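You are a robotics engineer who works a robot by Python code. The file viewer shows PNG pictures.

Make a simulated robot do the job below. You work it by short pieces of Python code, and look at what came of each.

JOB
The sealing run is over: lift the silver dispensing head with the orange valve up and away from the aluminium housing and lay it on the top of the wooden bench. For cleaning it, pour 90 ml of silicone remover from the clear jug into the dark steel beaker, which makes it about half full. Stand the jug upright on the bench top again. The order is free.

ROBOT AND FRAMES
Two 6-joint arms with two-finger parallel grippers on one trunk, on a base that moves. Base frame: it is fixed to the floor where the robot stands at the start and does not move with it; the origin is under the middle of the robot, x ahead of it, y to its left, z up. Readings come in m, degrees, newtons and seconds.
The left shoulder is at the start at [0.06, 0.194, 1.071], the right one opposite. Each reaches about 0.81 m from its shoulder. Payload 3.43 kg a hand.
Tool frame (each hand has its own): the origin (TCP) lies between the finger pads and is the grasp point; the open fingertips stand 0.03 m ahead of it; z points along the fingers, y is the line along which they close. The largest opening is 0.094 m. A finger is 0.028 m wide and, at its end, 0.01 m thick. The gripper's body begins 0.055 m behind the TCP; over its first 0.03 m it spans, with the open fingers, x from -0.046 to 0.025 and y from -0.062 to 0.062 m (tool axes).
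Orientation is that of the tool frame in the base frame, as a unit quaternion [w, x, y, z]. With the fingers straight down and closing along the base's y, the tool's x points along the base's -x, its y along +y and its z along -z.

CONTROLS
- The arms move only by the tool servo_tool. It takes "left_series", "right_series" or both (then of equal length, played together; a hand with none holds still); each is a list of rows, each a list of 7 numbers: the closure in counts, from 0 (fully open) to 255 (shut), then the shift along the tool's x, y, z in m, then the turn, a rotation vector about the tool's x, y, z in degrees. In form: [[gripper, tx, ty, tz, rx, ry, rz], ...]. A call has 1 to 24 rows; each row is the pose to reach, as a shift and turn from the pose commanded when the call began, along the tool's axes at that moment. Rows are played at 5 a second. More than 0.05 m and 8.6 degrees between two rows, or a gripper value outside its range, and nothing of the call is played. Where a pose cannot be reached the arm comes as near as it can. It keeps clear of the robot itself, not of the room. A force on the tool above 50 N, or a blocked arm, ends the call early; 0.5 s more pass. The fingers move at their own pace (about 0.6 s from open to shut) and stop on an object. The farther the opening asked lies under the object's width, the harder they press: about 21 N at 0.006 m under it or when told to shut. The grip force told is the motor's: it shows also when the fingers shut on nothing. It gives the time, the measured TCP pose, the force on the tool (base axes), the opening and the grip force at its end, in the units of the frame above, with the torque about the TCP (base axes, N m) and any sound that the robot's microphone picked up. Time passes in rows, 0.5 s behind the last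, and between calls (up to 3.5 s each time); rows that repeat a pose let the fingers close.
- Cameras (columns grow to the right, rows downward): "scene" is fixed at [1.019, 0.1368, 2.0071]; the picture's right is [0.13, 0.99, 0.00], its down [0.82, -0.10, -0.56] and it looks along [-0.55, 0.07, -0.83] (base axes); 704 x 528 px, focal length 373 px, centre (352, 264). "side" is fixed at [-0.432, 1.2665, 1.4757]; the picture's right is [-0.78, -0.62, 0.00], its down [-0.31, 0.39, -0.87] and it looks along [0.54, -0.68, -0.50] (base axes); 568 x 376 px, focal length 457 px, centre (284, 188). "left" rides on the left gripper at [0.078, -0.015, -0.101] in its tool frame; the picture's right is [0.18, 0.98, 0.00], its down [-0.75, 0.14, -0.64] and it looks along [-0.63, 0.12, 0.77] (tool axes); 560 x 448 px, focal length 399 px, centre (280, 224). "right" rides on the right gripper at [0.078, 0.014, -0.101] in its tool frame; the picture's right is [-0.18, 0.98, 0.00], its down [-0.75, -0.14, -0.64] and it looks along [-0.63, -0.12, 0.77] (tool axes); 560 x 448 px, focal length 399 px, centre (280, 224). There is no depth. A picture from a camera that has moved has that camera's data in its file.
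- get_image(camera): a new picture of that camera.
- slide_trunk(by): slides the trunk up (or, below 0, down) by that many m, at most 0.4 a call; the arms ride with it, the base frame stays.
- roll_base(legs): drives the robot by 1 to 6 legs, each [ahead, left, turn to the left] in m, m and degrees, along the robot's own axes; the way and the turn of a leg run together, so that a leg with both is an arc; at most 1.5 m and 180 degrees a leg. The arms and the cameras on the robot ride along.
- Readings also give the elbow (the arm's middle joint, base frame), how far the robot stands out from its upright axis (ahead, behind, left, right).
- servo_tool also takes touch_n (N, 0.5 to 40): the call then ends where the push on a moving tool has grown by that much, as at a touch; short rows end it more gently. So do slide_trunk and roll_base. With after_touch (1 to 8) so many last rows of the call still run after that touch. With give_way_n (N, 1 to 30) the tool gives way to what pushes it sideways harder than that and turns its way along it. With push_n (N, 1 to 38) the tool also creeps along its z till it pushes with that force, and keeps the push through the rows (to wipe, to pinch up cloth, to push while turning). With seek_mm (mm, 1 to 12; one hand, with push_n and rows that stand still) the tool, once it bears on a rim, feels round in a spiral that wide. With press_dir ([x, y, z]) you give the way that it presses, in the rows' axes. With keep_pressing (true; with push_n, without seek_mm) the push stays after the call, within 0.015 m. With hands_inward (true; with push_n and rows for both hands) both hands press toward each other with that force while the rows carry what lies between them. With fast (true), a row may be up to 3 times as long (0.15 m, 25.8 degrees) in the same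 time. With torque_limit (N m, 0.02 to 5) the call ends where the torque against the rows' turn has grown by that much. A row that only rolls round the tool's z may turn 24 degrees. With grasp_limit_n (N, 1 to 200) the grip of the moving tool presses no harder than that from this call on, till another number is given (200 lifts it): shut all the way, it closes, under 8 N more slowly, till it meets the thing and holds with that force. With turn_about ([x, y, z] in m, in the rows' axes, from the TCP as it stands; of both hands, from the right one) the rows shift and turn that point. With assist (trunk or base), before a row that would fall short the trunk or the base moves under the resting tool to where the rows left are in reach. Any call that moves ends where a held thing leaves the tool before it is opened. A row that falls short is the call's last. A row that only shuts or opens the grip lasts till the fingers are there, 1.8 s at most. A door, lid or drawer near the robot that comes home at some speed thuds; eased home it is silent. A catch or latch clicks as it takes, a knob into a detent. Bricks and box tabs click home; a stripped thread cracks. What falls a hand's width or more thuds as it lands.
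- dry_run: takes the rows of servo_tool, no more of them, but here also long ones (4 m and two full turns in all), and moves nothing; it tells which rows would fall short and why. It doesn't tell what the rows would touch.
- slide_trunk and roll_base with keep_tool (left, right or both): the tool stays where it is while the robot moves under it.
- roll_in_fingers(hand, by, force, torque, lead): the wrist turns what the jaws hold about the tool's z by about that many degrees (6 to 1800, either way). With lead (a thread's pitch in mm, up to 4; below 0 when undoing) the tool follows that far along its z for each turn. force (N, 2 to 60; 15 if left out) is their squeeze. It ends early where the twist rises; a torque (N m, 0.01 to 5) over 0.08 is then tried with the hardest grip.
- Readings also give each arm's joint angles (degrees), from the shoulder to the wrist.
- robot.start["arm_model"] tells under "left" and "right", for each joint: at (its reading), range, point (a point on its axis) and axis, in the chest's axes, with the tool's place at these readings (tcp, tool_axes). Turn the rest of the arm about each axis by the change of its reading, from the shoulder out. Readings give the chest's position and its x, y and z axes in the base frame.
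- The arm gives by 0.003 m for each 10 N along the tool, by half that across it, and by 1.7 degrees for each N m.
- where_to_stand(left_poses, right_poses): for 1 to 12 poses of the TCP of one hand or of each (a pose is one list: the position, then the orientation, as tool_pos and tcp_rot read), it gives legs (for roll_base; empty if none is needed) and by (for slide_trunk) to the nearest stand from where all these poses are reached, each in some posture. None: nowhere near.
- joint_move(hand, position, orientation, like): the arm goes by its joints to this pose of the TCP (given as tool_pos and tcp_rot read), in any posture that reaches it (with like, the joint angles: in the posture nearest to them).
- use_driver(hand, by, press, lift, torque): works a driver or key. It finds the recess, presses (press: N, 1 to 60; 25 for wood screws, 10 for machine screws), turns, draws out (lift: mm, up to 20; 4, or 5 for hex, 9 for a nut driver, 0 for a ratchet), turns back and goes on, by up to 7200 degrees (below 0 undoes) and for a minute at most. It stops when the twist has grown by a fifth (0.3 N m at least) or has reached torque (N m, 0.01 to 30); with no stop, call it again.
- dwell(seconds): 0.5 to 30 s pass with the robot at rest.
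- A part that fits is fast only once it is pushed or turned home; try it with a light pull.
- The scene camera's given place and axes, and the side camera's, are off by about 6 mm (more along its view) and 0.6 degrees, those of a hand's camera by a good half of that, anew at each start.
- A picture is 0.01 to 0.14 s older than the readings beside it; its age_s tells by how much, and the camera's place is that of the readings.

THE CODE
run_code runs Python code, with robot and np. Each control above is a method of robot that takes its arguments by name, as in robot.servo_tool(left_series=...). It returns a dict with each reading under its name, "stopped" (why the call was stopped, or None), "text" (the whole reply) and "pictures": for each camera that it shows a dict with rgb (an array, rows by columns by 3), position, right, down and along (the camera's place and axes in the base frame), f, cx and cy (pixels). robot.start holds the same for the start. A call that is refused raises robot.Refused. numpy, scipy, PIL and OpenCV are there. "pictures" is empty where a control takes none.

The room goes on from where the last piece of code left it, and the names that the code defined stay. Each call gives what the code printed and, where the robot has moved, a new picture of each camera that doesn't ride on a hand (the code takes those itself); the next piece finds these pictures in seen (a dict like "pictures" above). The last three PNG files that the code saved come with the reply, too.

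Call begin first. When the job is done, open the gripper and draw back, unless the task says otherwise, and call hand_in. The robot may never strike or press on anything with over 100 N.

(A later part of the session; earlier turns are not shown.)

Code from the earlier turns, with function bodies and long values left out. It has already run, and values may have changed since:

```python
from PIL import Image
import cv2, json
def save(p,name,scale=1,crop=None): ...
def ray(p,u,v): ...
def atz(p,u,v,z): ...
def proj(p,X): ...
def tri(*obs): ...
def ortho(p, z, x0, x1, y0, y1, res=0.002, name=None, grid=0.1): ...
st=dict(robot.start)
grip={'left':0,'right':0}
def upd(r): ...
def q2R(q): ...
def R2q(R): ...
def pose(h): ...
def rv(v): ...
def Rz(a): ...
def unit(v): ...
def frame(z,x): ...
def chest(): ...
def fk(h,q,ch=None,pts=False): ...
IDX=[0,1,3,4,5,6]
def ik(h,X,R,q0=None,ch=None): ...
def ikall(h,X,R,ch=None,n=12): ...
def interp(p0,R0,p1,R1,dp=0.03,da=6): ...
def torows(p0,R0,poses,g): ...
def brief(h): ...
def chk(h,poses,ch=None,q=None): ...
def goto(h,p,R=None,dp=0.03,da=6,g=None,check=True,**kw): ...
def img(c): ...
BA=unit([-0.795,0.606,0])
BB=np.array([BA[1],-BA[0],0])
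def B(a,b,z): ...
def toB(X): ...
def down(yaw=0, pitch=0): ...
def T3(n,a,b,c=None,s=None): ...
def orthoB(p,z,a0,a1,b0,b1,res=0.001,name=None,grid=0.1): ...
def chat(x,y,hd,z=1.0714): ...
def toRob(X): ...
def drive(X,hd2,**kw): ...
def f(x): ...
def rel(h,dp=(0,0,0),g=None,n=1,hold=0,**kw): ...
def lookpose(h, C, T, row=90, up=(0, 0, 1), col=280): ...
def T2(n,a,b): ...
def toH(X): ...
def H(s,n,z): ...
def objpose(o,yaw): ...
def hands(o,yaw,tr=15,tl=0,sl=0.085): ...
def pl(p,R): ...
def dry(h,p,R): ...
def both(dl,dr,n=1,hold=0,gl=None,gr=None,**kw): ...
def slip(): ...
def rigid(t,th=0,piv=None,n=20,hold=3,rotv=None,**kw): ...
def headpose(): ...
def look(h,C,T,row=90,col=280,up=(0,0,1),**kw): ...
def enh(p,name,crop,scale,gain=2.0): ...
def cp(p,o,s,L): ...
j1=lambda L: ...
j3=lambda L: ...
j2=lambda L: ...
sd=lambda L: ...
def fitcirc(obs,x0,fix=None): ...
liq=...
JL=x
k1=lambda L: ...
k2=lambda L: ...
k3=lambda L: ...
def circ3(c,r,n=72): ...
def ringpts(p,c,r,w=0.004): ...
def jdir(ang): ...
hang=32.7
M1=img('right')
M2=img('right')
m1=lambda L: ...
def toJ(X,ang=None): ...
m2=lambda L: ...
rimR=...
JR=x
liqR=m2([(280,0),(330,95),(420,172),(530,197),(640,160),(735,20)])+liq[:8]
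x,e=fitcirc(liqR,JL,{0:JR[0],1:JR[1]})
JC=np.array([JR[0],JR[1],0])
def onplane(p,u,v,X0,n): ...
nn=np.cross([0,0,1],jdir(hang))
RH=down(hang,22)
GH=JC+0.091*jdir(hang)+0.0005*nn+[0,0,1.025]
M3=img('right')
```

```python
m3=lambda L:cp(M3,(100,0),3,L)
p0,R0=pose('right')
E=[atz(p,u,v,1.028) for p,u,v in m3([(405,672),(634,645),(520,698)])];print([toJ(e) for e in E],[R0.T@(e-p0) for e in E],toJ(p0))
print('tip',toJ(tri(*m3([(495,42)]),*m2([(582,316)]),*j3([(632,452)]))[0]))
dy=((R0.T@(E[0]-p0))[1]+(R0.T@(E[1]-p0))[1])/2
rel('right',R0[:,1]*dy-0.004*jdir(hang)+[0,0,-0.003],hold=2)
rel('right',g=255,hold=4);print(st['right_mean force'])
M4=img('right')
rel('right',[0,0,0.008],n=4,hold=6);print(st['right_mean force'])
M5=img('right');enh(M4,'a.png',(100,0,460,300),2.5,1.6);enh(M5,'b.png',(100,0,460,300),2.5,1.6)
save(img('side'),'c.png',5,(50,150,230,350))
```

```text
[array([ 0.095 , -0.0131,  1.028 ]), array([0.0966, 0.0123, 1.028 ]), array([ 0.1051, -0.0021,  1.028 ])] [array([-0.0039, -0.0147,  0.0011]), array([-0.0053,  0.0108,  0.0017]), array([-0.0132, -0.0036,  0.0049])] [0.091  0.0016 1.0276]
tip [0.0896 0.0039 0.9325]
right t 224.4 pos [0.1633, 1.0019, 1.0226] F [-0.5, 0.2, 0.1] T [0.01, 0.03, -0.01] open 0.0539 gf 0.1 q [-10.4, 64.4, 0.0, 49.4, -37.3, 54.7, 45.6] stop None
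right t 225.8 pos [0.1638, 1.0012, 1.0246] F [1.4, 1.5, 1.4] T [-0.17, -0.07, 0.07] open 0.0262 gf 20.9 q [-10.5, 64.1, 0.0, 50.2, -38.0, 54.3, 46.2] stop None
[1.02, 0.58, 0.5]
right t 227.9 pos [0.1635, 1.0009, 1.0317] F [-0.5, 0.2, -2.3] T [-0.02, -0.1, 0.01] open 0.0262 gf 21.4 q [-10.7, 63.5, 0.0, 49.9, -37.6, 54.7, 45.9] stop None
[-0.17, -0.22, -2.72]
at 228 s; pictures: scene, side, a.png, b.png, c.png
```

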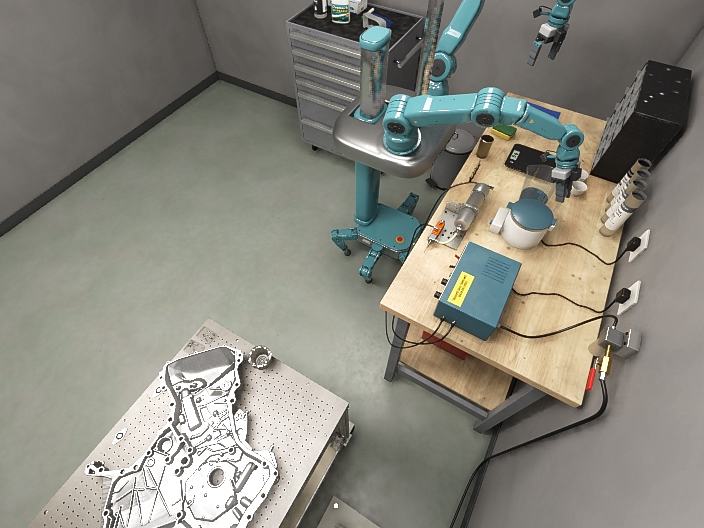

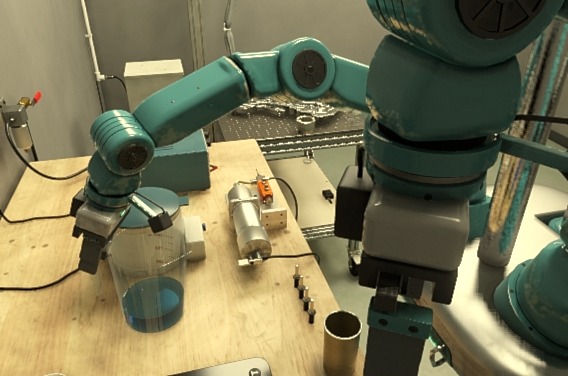

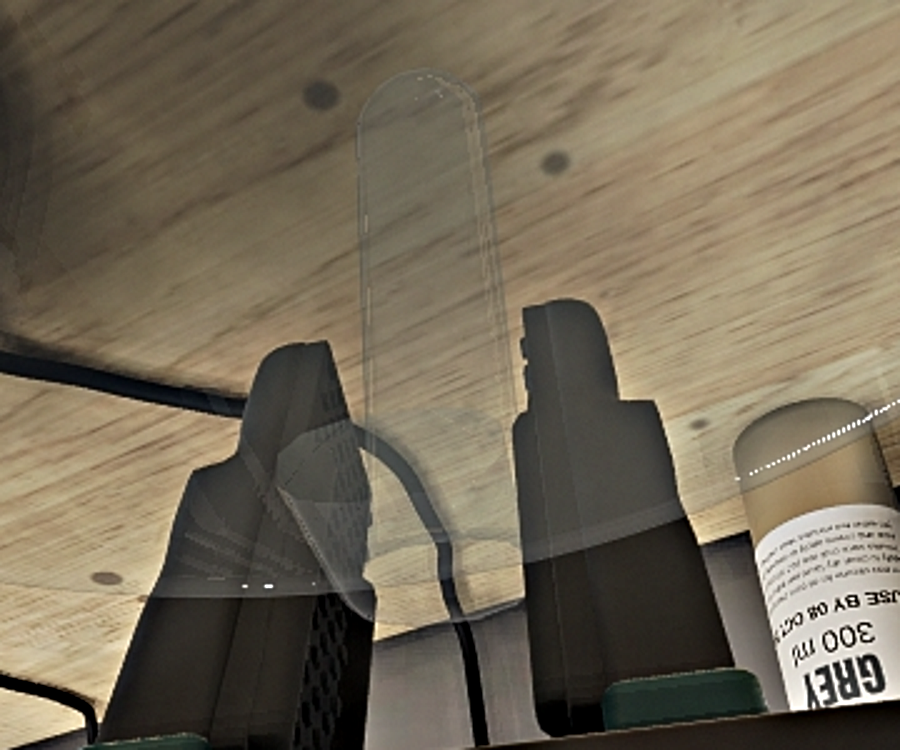

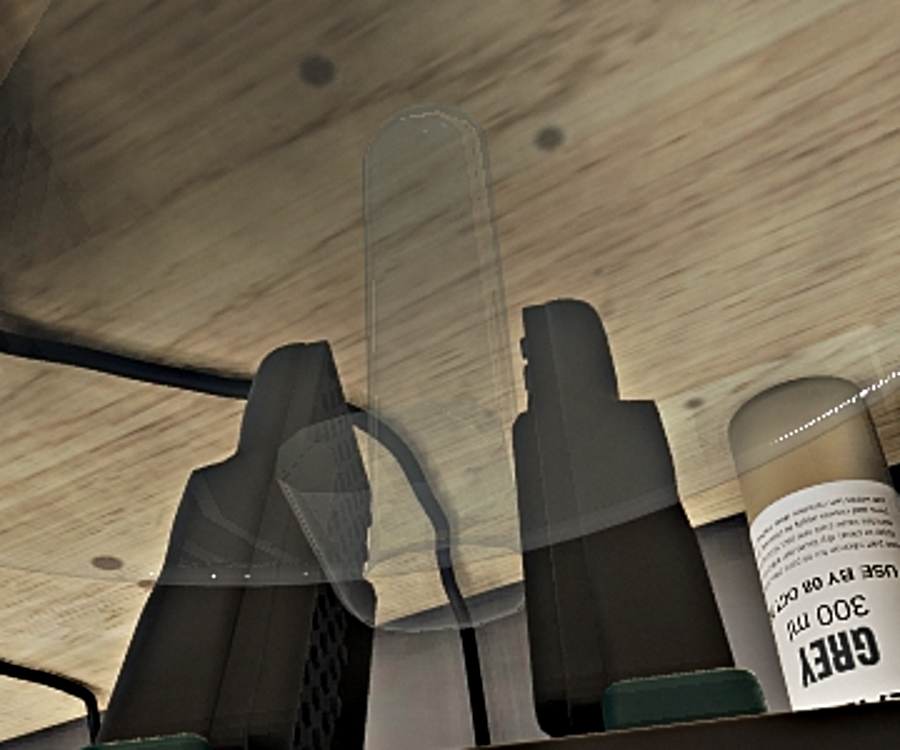

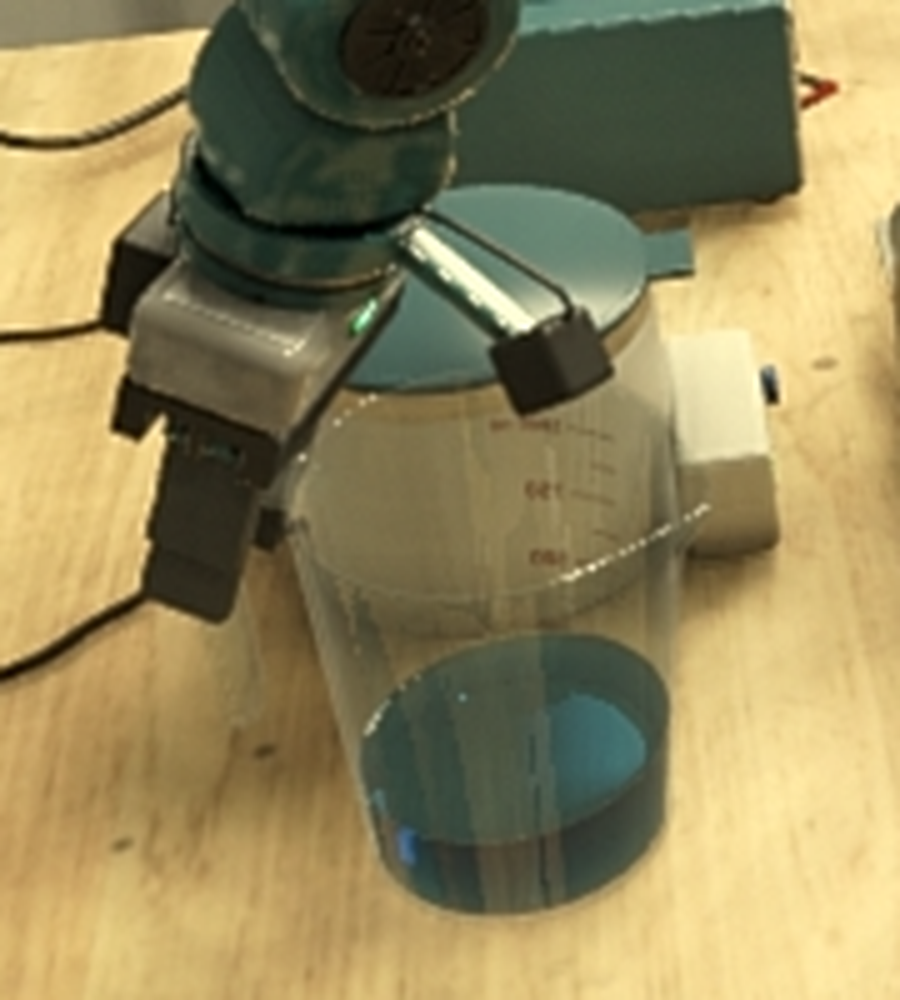

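```python
rel('right',[0,0,-0.007],n=4,hold=4);print(st['right_mean force'])
def arc(h,piv,rotv,t=(0,0,0),n=20,hold=2,ease=True,**kw):
    p0,R0=pose(h);L=[];t=np.array(t,float);w=np.array(rotv,float)
    for k in range(1,n+1+hold):
        s=min(k,n)/n
        if ease: s=0.5-0.5*np.cos(np.pi*s)
        Q=rv(w*s);L.append((piv+t*s+Q@(p0-piv),Q@R0))
    rows=torows(p0,R0,L,grip[h]);d=robot.dry_run(**{h+'_series':rows})
    if 'every row' not in d['text']: print(d['text']);return
    r=upd(robot.servo_tool(**{h+'_series':rows},**kw));brief(h)
    if hold>=2 and h+'_mean force' in r: print('mean',st[h+'_mean force'])
    if r['stopped'] or 'sound' in r['text'] or 'reach' in r['text']: print(r['text'])
    return r
arc('right',JC,[0,0,55],0.015*BA-0.005*BB)
JC=JC+0.015*BA-0.005*BB
save(img('side'),'c.png',5,(50,150,230,350))
```

```text
right t 229.6 pos [0.1633, 1.0011, 1.0249] F [0.3, 1.6, -0.1] T [-0.05, 0.04, -0.03] open 0.0261 gf 20.7 q [-10.4, 64.1, 0.0, 49.8, -37.6, 54.4, 45.9] stop None
[0.78, 0.88, -0.04]
right t 234.1 pos [0.0766, 1.0469, 1.0249] F [0.3, 1.2, -1.0] T [-0.01, -0.05, -0.03] open 0.0261 gf 20.9 q [-12.9, 64.1, 0.0, 51.8, -14.3, 48.6, -17.3] stop None
mean [0.08, 0.78, -0.75]
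at 234 s; pictures: scene, side, c.png
```

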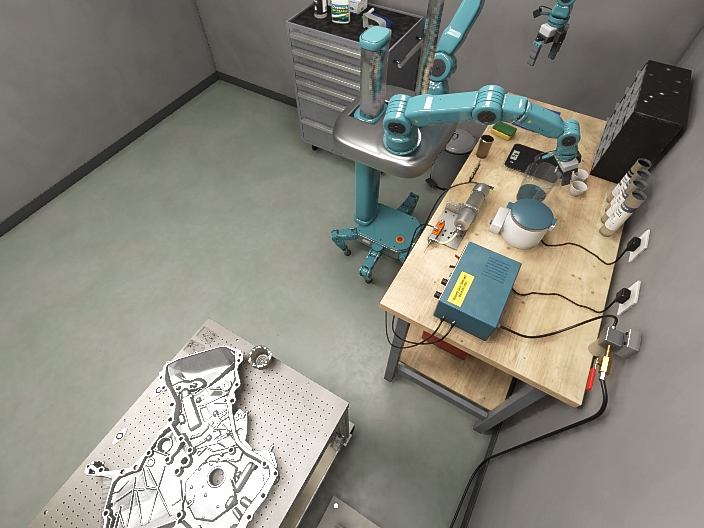

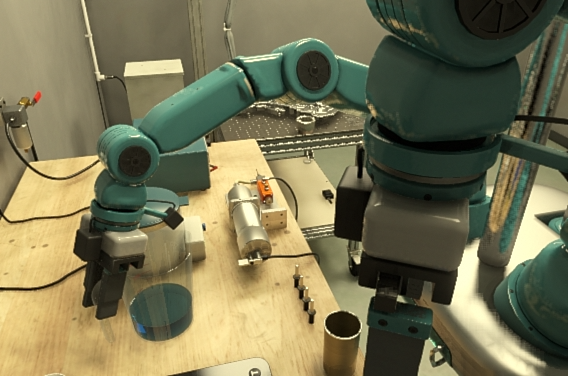

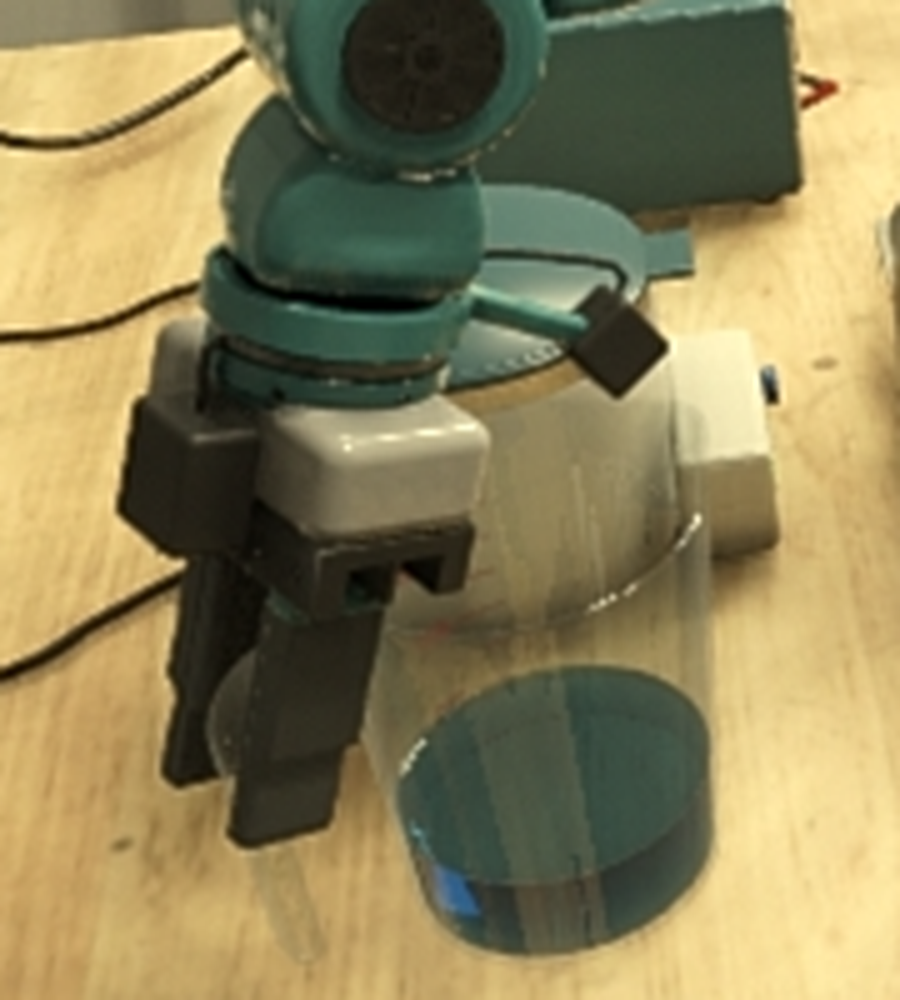

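```python
arc('right',JC,[0,0,55],-0.005*BB)
JC=JC-0.005*BB;hang=142.7
rel('right',g=110,hold=3)
p0,R0=pose('right')
goto('right',p0-0.09*R0[:,2]+0.01*jdir(hang),dp=0.015)
goto('right',JC-0.01*jdir(hang)+[0,0,1.16],down(hang,-3),g=0)
N1=img('right');enh(N1,'a.png',(100,0,460,300),3,2.0)
```

```text
right t 238.6 pos [0.0021, 1.0054, 1.0263] F [0.3, 0.1, -1.0] T [0.02, -0.07, -0.08] open 0.0262 gf 20.8 q [-13.2, 60.5, 0.0, 59.4, 2.8, 59.4, -78.4] stop None
mean [-0.17, -0.52, -1.85]
right t 239.8 pos [0.0021, 1.0055, 1.0262] F [0.5, 0.2, 0.1] T [0.01, -0.01, 0.01] open 0.0531 gf 0.1 q [-13.2, 60.5, 0.0, 59.4, 2.8, 59.4, -78.5] stop None
right t 241.6 pos [0.0204, 0.9902, 1.1073] F [-0.3, -0.6, 0.4] T [0.01, 0.02, 0.0] open 0.0531 gf 0.0 q [-13.8, 54.1, 0.0, 54.3, 2.5, 70.8, -77.3] stop None
right t 243.5 pos [0.0801, 0.95, 1.1609] F [0.9, -0.3, -0.1] T [-0.03, 0.01, 0.0] open 0.0935 gf 0.0 q [-17.7, 58.5, 0.0, 33.7, -22.2, 94.7, -73.1] stop None
at 244 s; pictures: scene, side, a.png
```

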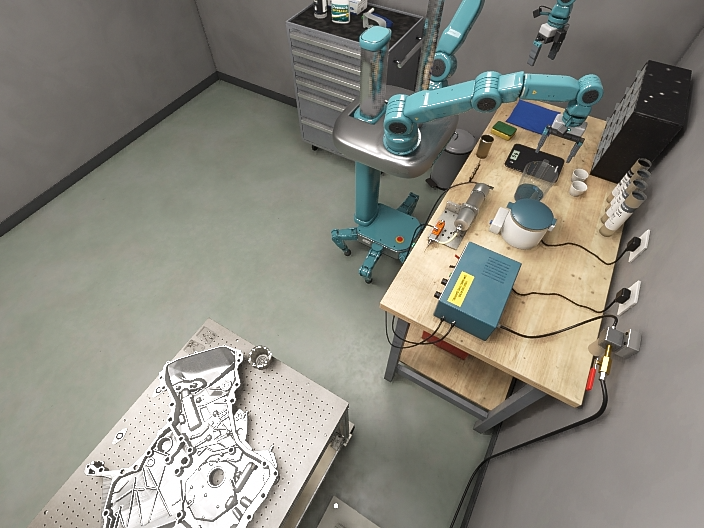

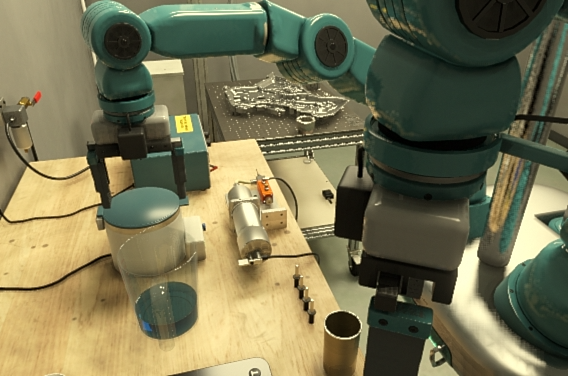

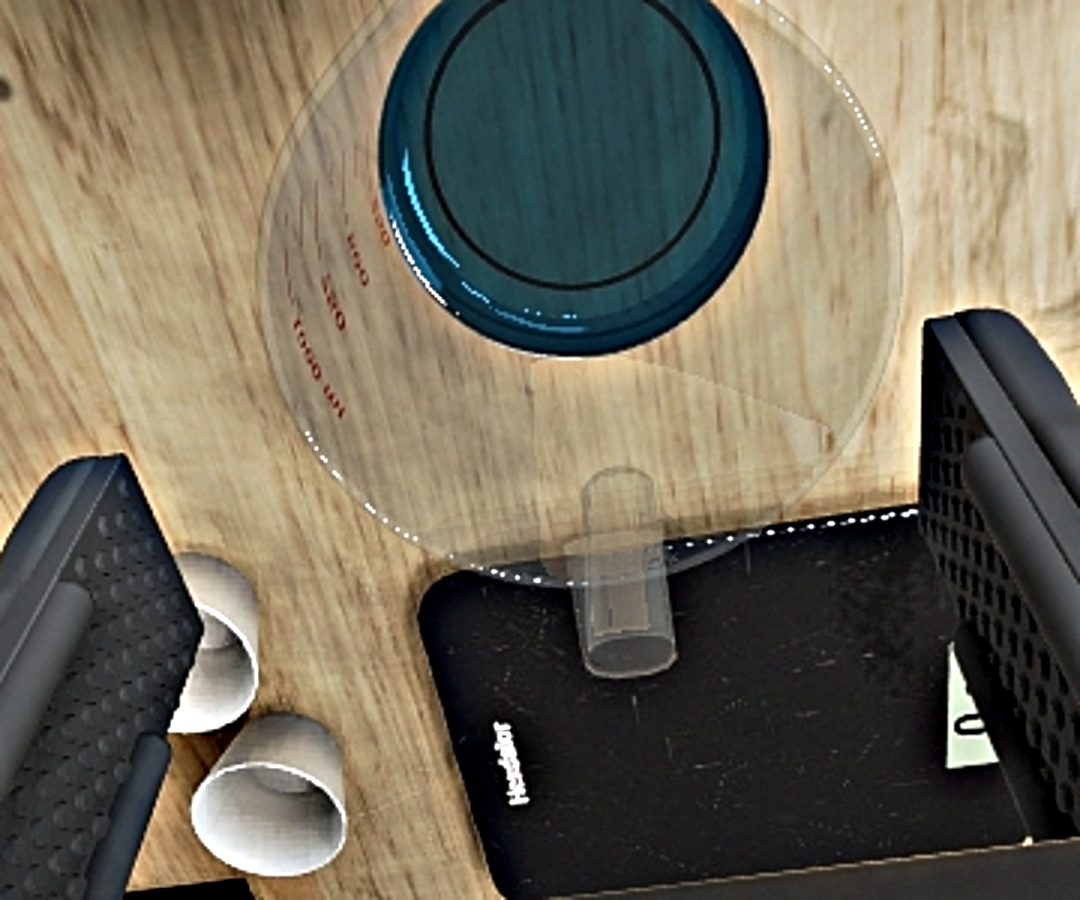

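```python
n1=lambda L:cp(N1,(100,0),3,L)
x,e=fitcirc(n1([(257,290),(305,435),(400,532),(570,588),(750,540),(860,420),(903,260),(878,150),(275,190)]),JR,{2:JR[2]});print('rim',toB(x[:3]),x[3],e)
JC=np.array([x[0],x[1],0])
print([toJ(atz(p,u,v,1.028)) for p,u,v in n1([(585,665),(677,655),(630,678)])],toJ(atz(*n1([(617,466)])[0],0.932)))
goto('right',JC-0.075*jdir(hang)+[0,0,1.17],down(hang,-3))
N2=img('right');enh(N2,'a.png',(100,0,460,300),3,2.0)
goto('right',B(0.50,0.10,1.25),down(80,0))
def sidegrip(psi,tilt):
    # tool z along heading psi, tilted down; tool x up
    z=np.array([np.cos(np.radians(psi))*np.cos(np.radians(tilt)),np.sin(np.radians(psi))*np.cos(np.radians(tilt)),-np.sin(np.radians(tilt))])
    return frame(z,[0,0,1])
print(down(52.7,0)[:,0],down(52.7,70)[:,0],sidegrip(52.7,20)[:,0])
```

```text
rim [0.7072 0.2773 1.0438] 0.06007041537730367 0.0007876086015248945
[array([ 0.0919, -0.0138,  1.028 ]), array([0.0929, 0.0089, 1.028 ]), array([ 0.0978, -0.0034,  1.028 ])] [ 0.0887 -0.0014  0.932 ]
right t 244.7 pos [0.1283, 0.9073, 1.1691] F [0.0, -0.2, 0.0] T [0.0, 0.04, 0.01] open 0.0935 gf 0.1 q [-12.0, 51.7, 0.0, 41.2, -22.4, 92.2, -78.1] stop None
right t 247.5 pos [0.1256, 0.6848, 1.2512] F [-0.4, -0.4, 0.2] T [0.01, 0.0, 0.0] open 0.0935 gf 0.1 q [-1.6, 8.0, 0.0, 87.7, -20.2, 85.1, -23.6] stop None
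[-0.606  -0.7955  0.    ] [-0.2073 -0.2721 -0.9397] [0.2073 0.2721 0.9397]
at 248 s; pictures: scene, side, a.png
```

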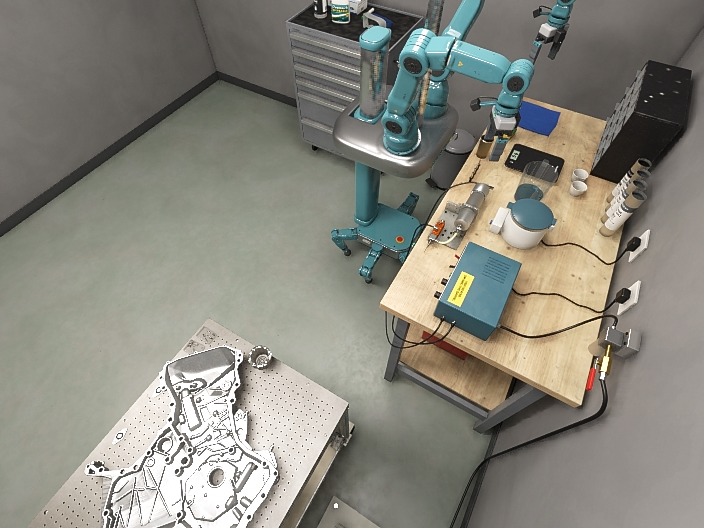

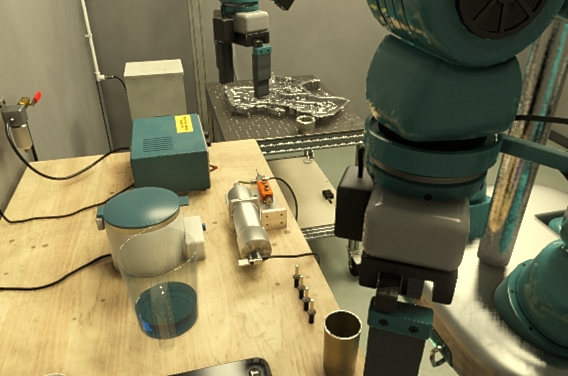

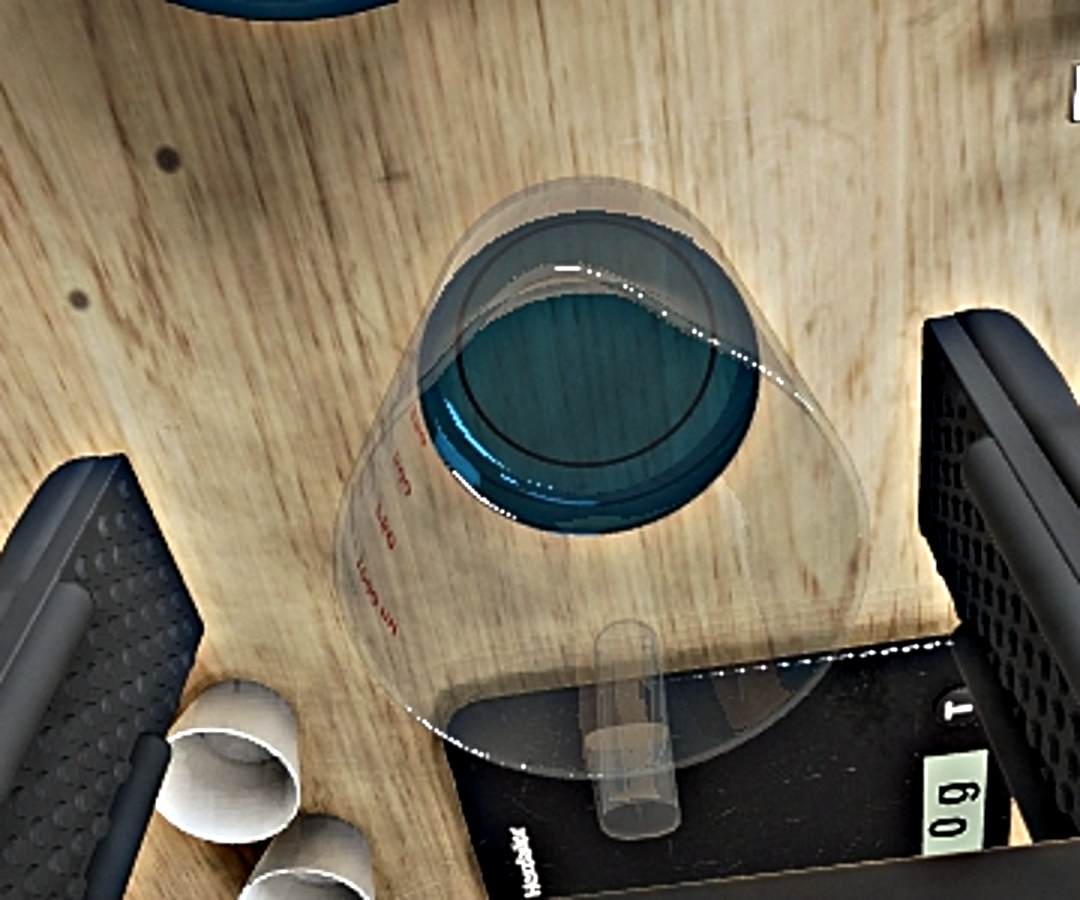

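```python
n2=lambda L:cp(N2,(100,0),3,L)
print('rim',[np.linalg.norm(toJ(atz(p,u,v,JR[2]))[:2]).round(4) for p,u,v in n2([(333,560),(410,712),(590,778),(800,705),(870,540)])])
for z in(1.035,1.04,1.044): print('spout',z,toJ(atz(*n2([(566,262)])[0],z)))
print('handle',[toJ(atz(p,u,v,1.028)) for p,u,v in n2([(598,828),(680,818)])])
ZB=0.905
def jugT(theta,lip,psi=52.7):
    # returns rotation and base-centre of the jug whose lip is at 'lip', tilted by theta; jug x = toward the handle
    ax=jdir(psi);Q=rv(ax*theta)@Rz(psi+90)
    return Q,np.array(lip)-Q@LIP
LIP=np.array([-0.069,0,0.135])
Q,o=jugT(70,[0,0,1]);print(Q[:,2]@BA)
def handInJug(tau,h=0.095,delta=0.013):
    R=Rz(-90)@down(0,90-tau);return np.array([0.091,0,h])-delta*R[:,2],R
for tau in(15,25):
  for (a,b,zc) in[(0.8,-0.45,1.155),(0.8,-0.45,0.95),(0.8,-0.55,1.0),(0.8,-0.55,0.9),(0.8,-0.6,1.155),(0.65,-0.55,1.0)]:
    X=B(a,b,0);ch=chat(X[0],X[1],52.7,zc);ph,Rh=handInJug(tau)
    out=[]
    Q=Rz(142.7);o=JC+[0,0,ZB];q=np.array([0,30,0,70,-20,30,0.])
    q,e=ik('left',o+Q@ph,Q@Rh,q,ch);out.append((q[IDX].round(0).astype(int).tolist(),round(e,3)))
    for th in(0,40,75):
        Q,o=jugT(th,B(0.88,0.035,1.03+(0.06 if th==0 else 0)));q,e=ik('left',o+Q@ph,Q@Rh,q,ch);out.append((q[IDX].round(0).astype(int).tolist(),round(e,3)))
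    print(tau,a,b,zc,out)
```

```text
rim [np.float64(0.0628), np.float64(0.0635), np.float64(0.0633), np.float64(0.062), np.float64(0.0586)]
spout 1.035 [-0.0682  0.0018  1.035 ]
spout 1.04 [-0.0698  0.0021  1.04  ]
spout 1.044 [-0.0711  0.0022  1.044 ]
handle [array([ 0.0953, -0.0169,  1.028 ]), array([0.0955, 0.0067, 1.028 ])]
-0.9396925795473144
15 0.8 -0.45 1.155 [([-18, 71, 79, 30, -50, -35], 0.0), ([16, 32, 147, -12, -75, -20], 0.015), ([-2, 27, 147, 17, -76, -63], 0.025), ([-24, 25, 147, 40, -85, -100], 0.005)]
15 0.8 -0.45 0.95 [([-26, 50, 79, -123, 37, 117], 0.0), ([-3, -10, 141, -163, 28, 146], 0.0), ([-18, -10, 136, -128, 40, 79], 0.0), ([-38, -3, 127, -114, 60, 36], 0.0)]
15 0.8 -0.55 1.0 [([-20, 75, 35, 80, -25, -93], 0.0), ([1, 12, 126, 7, -35, -26], 0.0), ([-9, 11, 124, 35, -42, -85], 0.0), ([-25, 14, 116, 52, -55, -132], 0.0)]
15 0.8 -0.55 0.9 [([-23, 76, 13, -62, 31, 45], 0.006), ([-5, 3, 116, -145, 18, 128], 0.0), ([-15, 4, 111, -118, 32, 65], 0.0), ([-30, 10, 101, -111, 49, 24], 0.0)]
15 0.8 -0.6 1.155 [([-13, 98, 13, 66, -16, -81], 0.039), ([16, 38, 111, 147, 41, -172], 0.057), ([7, 28, 100, 114, 4, -172], 0.115), ([-15, 36, 116, 32, -68, -109], 0.0)]
15 0.65 -0.55 1.0 [([-6, 60, 57, 44, -17, -61], 0.0), ([25, 12, 114, -44, -28, 15], 0.0), ([16, 7, 117, -6, -26, -56], 0.0), ([-1, 4, 118, 28, -36, -119], 0.0)]
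25 0.8 -0.45 1.155 [([-19, 68, 77, -135, 38, 132], 0.0), ([3, 23, 147, -164, 56, 152], 0.029), ([-8, 23, 147, -147, 69, 111], 0.009), ([-30, 27, 142, -125, 86, 77], 0.0)]
25 0.8 -0.45 0.95 [([-26, 49, 71, -95, 32, 89], 0.0), ([-6, -11, 134, -122, 16, 107], 0.0), ([-24, -8, 130, -105, 46, 61], 0.0), ([-42, 3, 121, -105, 72, 32], 0.0)]
25 0.8 -0.55 1.0 [([-21, 82, 13, -55, 33, 41], 0.005), ([-1, 10, 121, 29, -20, -46], 0.0), ([-14, 12, 118, 60, -42, -106], 0.0), ([-29, 18, 110, 64, -64, -139], 0.0)]
25 0.8 -0.55 0.9 [([-23, 74, 13, -49, 37, 33], 0.023), ([-7, 4, 108, -81, 15, 66], 0.0), ([-20, 7, 104, -95, 41, 45], 0.0), ([-34, 15, 94, -104, 61, 19], 0.0)]
25 0.8 -0.6 1.155 [([-14, 96, 13, 102, -18, -116], 0.046), ([13, 35, 110, 149, 26, -172], 0.047), ([-5, 36, 116, 33, -53, -78], 0.0), ([-19, 39, 111, 47, -71, -116], 0.0)]
25 0.65 -0.55 1.0 [([-8, 61, 47, -67, 17, 51], 0.0), ([22, 10, 109, -67, -13, 39], 0.0), ([10, 6, 113, -144, 21, 86], 0.0), ([-8, 7, 115, -131, 46, 46], 0.0)]
at 248 s; pictures: none, as the robot has not moved
```

```python
x,e=fitcirc(n1([(257,290),(305,435),(400,532),(570,588),(750,540),(860,420),(903,260)])+n2([(333,560),(410,712),(590,778),(800,705),(870,540)]),JR);print('rim',toB(x[:3]),x[3],e)
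r=drive(B(0.80,-0.48,0),52.7)
r=upd(robot.slide_trunk(by=-0.16));print(st['chest position']);brief('left');brief('right')
tau=22
ph,Rh=handInJug(tau,0.088);Q=Rz(hang);GP=JC+[0,0,ZB]+Q@ph;GR=Q@Rh
PRE=GP-0.09*GR[:,2]+[0,0,0.06]
print(toB(GP),toB(PRE))
print(ikall('left',GP,GR),ikall('left',PRE,GR))
p0,R0=pose('left');q=st['left_joint angles']
for p,R in interp(p0,R0,PRE+[0,0,0.05],GR,0.05,10):
    q,e=ik('left',p,R,q);print(toB(p),q[IDX].round(0),round(e,3))
```

```text
rim [0.7015 0.2774 1.0567] 0.05715818530747103 0.0019193499065897138
None [-0.4641, 0.4066, 52.9] [ 0.7997 -0.4793  0.    ]
[-0.4642, 0.4066, 0.9961]
left t 253.3 pos [-0.4532, 0.9246, 1.0927] F [0.6, -0.6, 0.4] T [-0.01, 0.01, 0.0] open 0.094 gf 0.1 q [-0.1, 7.3, 0.0, 88.1, -20.0, 85.1, -31.0] stop None
right t 253.3 pos [0.0261, 0.5672, 1.0927] F [0.3, 0.8, -0.2] T [0.04, 0.0, -0.01] open 0.0935 gf 0.2 q [-1.6, 8.1, 0.0, 87.7, -20.2, 85.1, -23.7] stop None
[0.7982 0.2652 0.9979] [0.7982 0.1817 1.0916]
[array([ -23.3845,   57.9445,    0.    ,   67.253 , -109.7851,   30.8336,
        103.2187]), array([-23.3988,  57.9476,   0.    ,  67.2548,  70.1971, -30.851 ,
       -76.7561])] [array([ -30.8616,   38.9847,    0.    ,   85.7679, -102.3158,   36.6002,
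         99.4013]), array([-30.8778,  38.9884,   0.    ,  85.7665,  77.6734, -36.6184,
       -80.5802])]
[ 1.0667 -0.0305  1.0988] [ -5.   8.  89. -19.  77. -23.] 0.0
[ 1.0283 -0.0001  1.1049] [-10.   9.  90. -19.  68. -14.] 0.0
[0.99   0.0302 1.111 ] [-14.  10.  91. -23.  58.  -4.] 0.0
[0.9516 0.0605 1.1171] [-19.  13.  92. -29.  49.   9.] 0.0
[0.9133 0.0908 1.1233] [-23.  17.  92. -40.  41.  25.] 0.0
[0.8749 0.1211 1.1294] [-27.  22.  90. -56.  36.  45.] 0.0
[0.8365 0.1514 1.1355] [-30.  29.  86. -74.  35.  66.] 0.0
[0.7982 0.1817 1.1416] [-33.  37.  79. -90.  37.  85.] 0.0
at 253 s; pictures: scene, side
```

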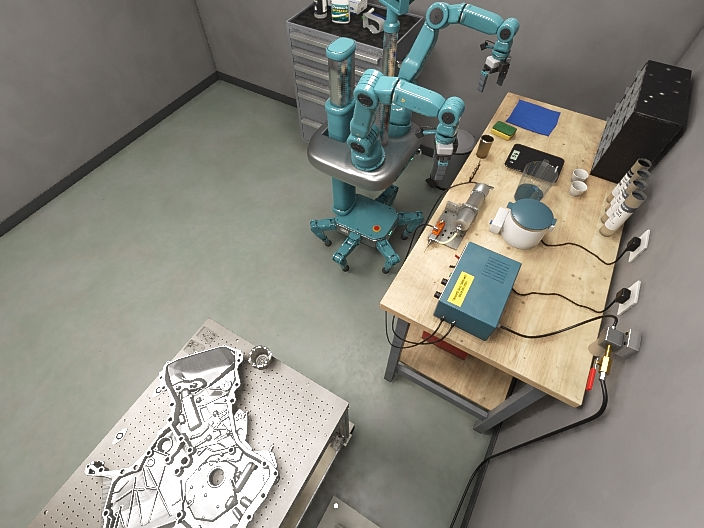

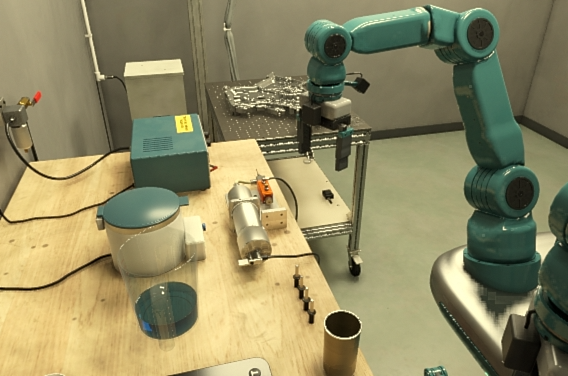

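```python
def simg(h):
    upd(robot.dwell(seconds=0.7));return img(h)
goto('left',B(0.93,0.08,1.14),down(45,35))
goto('left',B(0.79,0.13,1.10),down(52.7,40))
Q1=simg('left');enh(Q1,'a.png',(60,0,460,300),2.7,2.0)
goto('left',B(0.795,0.16,1.05),down(52.7,52))
Q2=simg('left');enh(Q2,'b.png',(60,0,460,300),2.7,2.0)
```

```text
left t 255.4 pos [-0.2302, 0.9281, 1.1384] F [0.1, -0.3, -0.2] T [-0.01, -0.02, 0.0] open 0.094 gf 0.0 q [-22.0, 17.4, 0.0, 83.5, -29.9, 53.5, 20.1] stop None
left t 258.0 pos [-0.0853, 0.8877, 1.0991] F [-0.5, -0.5, 0.7] T [0.01, -0.05, 0.02] open 0.094 gf 0.0 q [-33.9, 38.9, 0.0, 68.5, -45.0, 54.1, 47.5] stop None
left t 259.8 pos [-0.0717, 0.912, 1.0509] F [-0.1, -0.1, -0.7] T [0.0, 0.0, -0.03] open 0.094 gf 0.0 q [-31.2, 40.1, 0.0, 82.3, -72.5, 38.4, 74.3] stop None
at 260 s; pictures: scene, side, a.png, b.png
```

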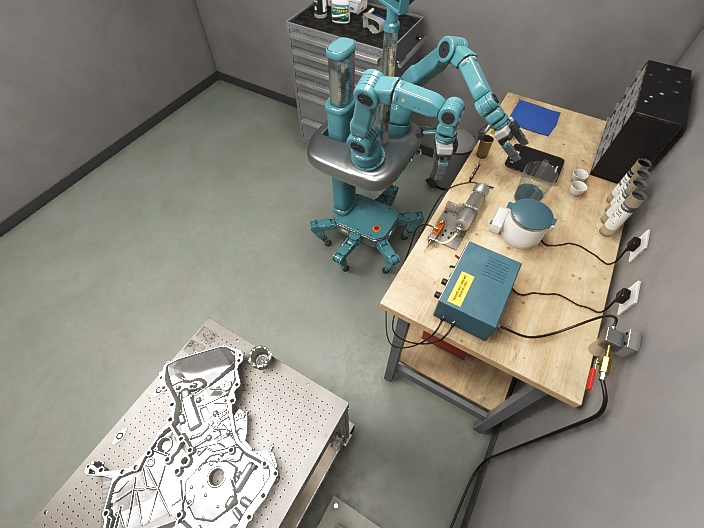

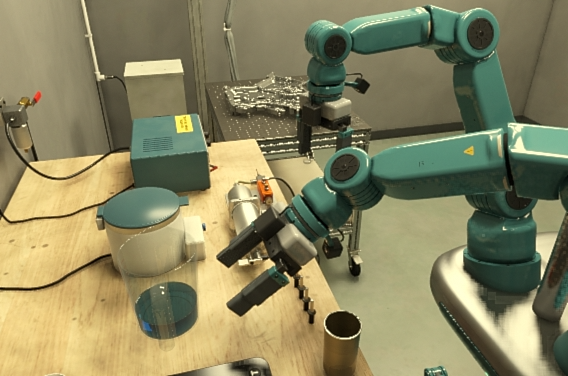

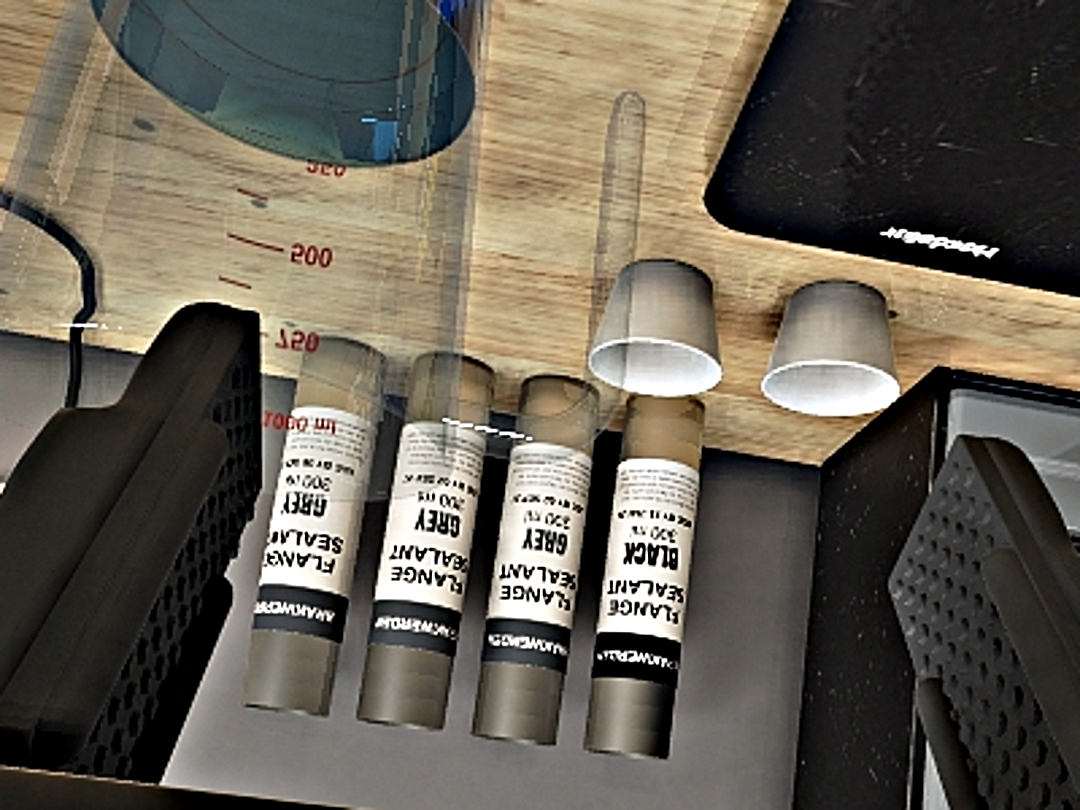

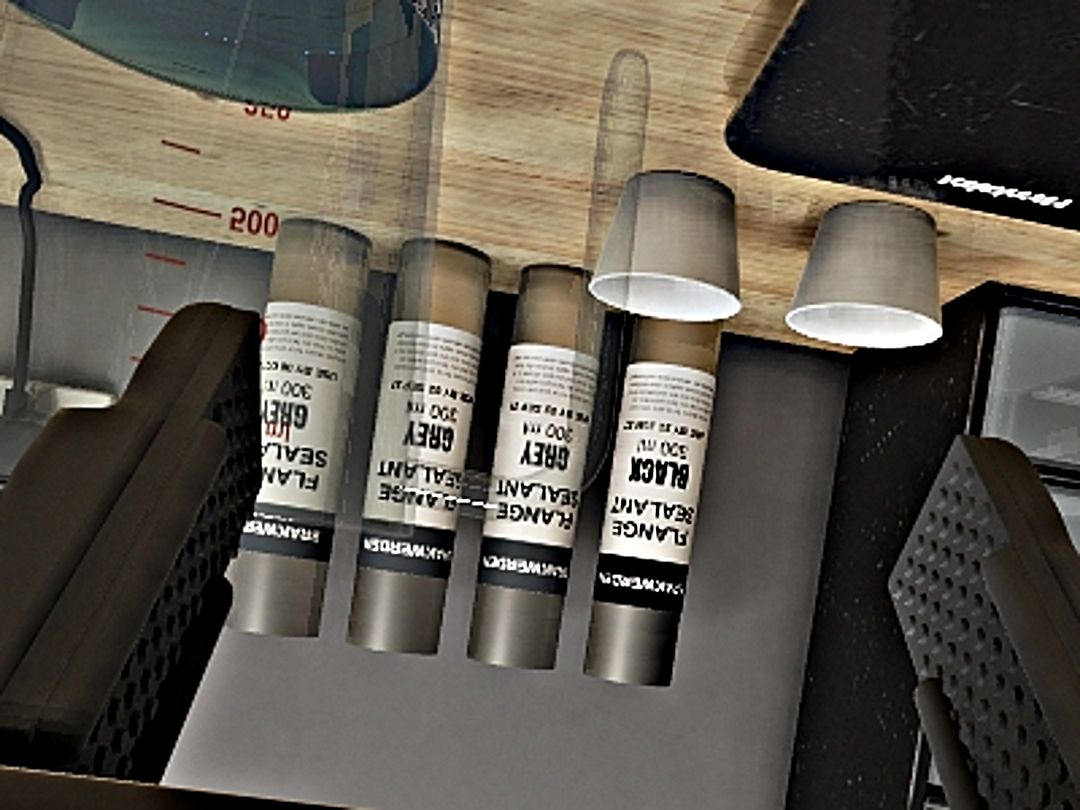

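```python
def planeview(p,O,ex,ey,x0,x1,y0,y1,res=0.00025,gain=2.0,grid=0.01):
    xs=np.arange(x0,x1,res);ys=np.arange(y1,y0,-res);X,Y=np.meshgrid(xs,ys)
    d=np.array(O)+X[...,None]*np.array(ex)+Y[...,None]*np.array(ey)-np.array(p['position'])
    zz=d@np.array(p['along']);u=p['cx']+p['f']*(d@np.array(p['right']))/zz;v=p['cy']+p['f']*(d@np.array(p['down']))/zz
    im=cv2.remap(np.ascontiguousarray(p['rgb']),(u-.5).astype('f4'),(v-.5).astype('f4'),cv2.INTER_CUBIC).astype('f4')
    bl=cv2.GaussianBlur(im,(0,0),15);im=np.clip(bl+(im-bl)*gain,0,255).astype('u1')
    for x in np.arange(np.ceil(x0/grid-1e-6)*grid,x1,grid):
        c=int(round((x-x0)/res));cv2.putText(im,'%d'%round(x*1000),(c-10,12),0,0.35,(255,0,255),1)
        for y in np.arange(np.ceil(y0/grid-1e-6)*grid,y1,grid):
            r=int(round((y1-y)/res));cv2.circle(im,(c,r),1,(255,0,0),-1)
    for y in np.arange(np.ceil(y0/grid-1e-6)*grid,y1,grid): cv2.putText(im,'%d'%round(y*1000),(0,int((y1-y)/res)+4),0,0.35,(255,0,255),1)
    return im
Image.fromarray(np.hstack([planeview(p,JC,jdir(hang),[0,0,1],0.02,0.12,0.91,1.06,0.0002,2.5) for p in(Q1,Q2)])).save('a.png')
q1=lambda L:cp(Q1,(60,0),2.7,L);q2=lambda L:cp(Q2,(60,0),2.7,L)
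print(toJ(tri(*q1([(630,92)]),*q2([(631,49)]),*n1([(617,466)]),*n2([(628,620)]))[0]),toJ(tri(*q1([(630,92)]),*q2([(631,49)]))[0]))
```

```text
[ 0.0919 -0.0022  0.9302] [0.0922 0.0019 0.933 ]
at 260 s; pictures: a.png
```

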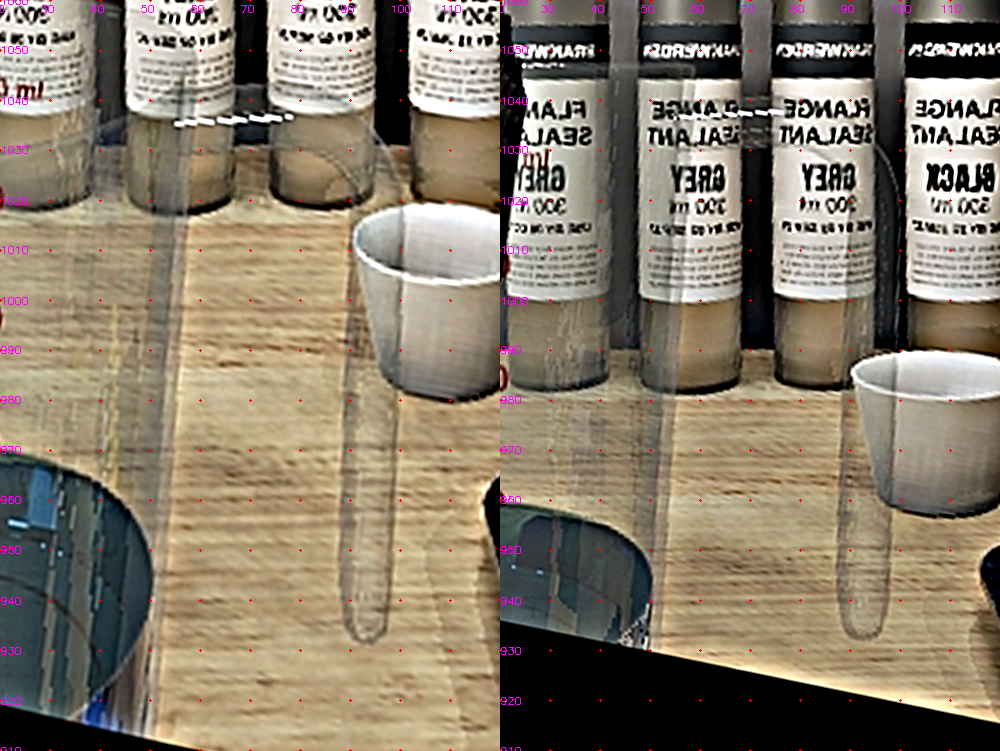

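```python
GR=down(52.7,90-tau)
BAR=JC+0.0945*jdir(hang)+[0,0,0.997]
GP=BAR-0.013*GR[:,2]
goto('left',GP-0.055*GR[:,2],GR,dp=0.015,da=4,g=176)
upd(robot.dwell(seconds=0.6));goto('left',GP-0.05*GR[:,2],GR)
Q3=simg('left');enh(Q3,'a.png',(60,0,460,300),2.7,2.0);brief('left')
print(proj(Q3,BAR),toJ(pose('left')[0]))
save(img('side'),'b.png',4,(80,180,400,376))
```

```text
left t 262.1 pos [-0.0464, 0.9596, 1.0219] F [-0.6, -0.2, -0.2] T [-0.02, -0.01, 0.0] open 0.0291 gf 0.1 q [-26.2, 47.5, 0.0, 83.9, -115.7, 35.5, 112.4] stop None
left t 263.4 pos [-0.0425, 0.9631, 1.0221] F [-0.2, -0.4, -1.3] T [-0.01, 0.04, 0.01] open 0.0291 gf 0.0 q [-25.9, 48.3, 0.0, 82.5, -115.3, 34.6, 111.4] stop None
left t 264.1 pos [-0.0424, 0.9635, 1.022] F [-0.1, -0.2, -0.1] T [-0.02, -0.01, -0.02] open 0.0291 gf 0.1 q [-25.9, 48.2, 0.0, 82.5, -115.4, 34.6, 111.4] stop None
[284.239 125.471] [0.0948 0.058  1.022 ]
at 264 s; pictures: scene, side, a.png, b.png
```

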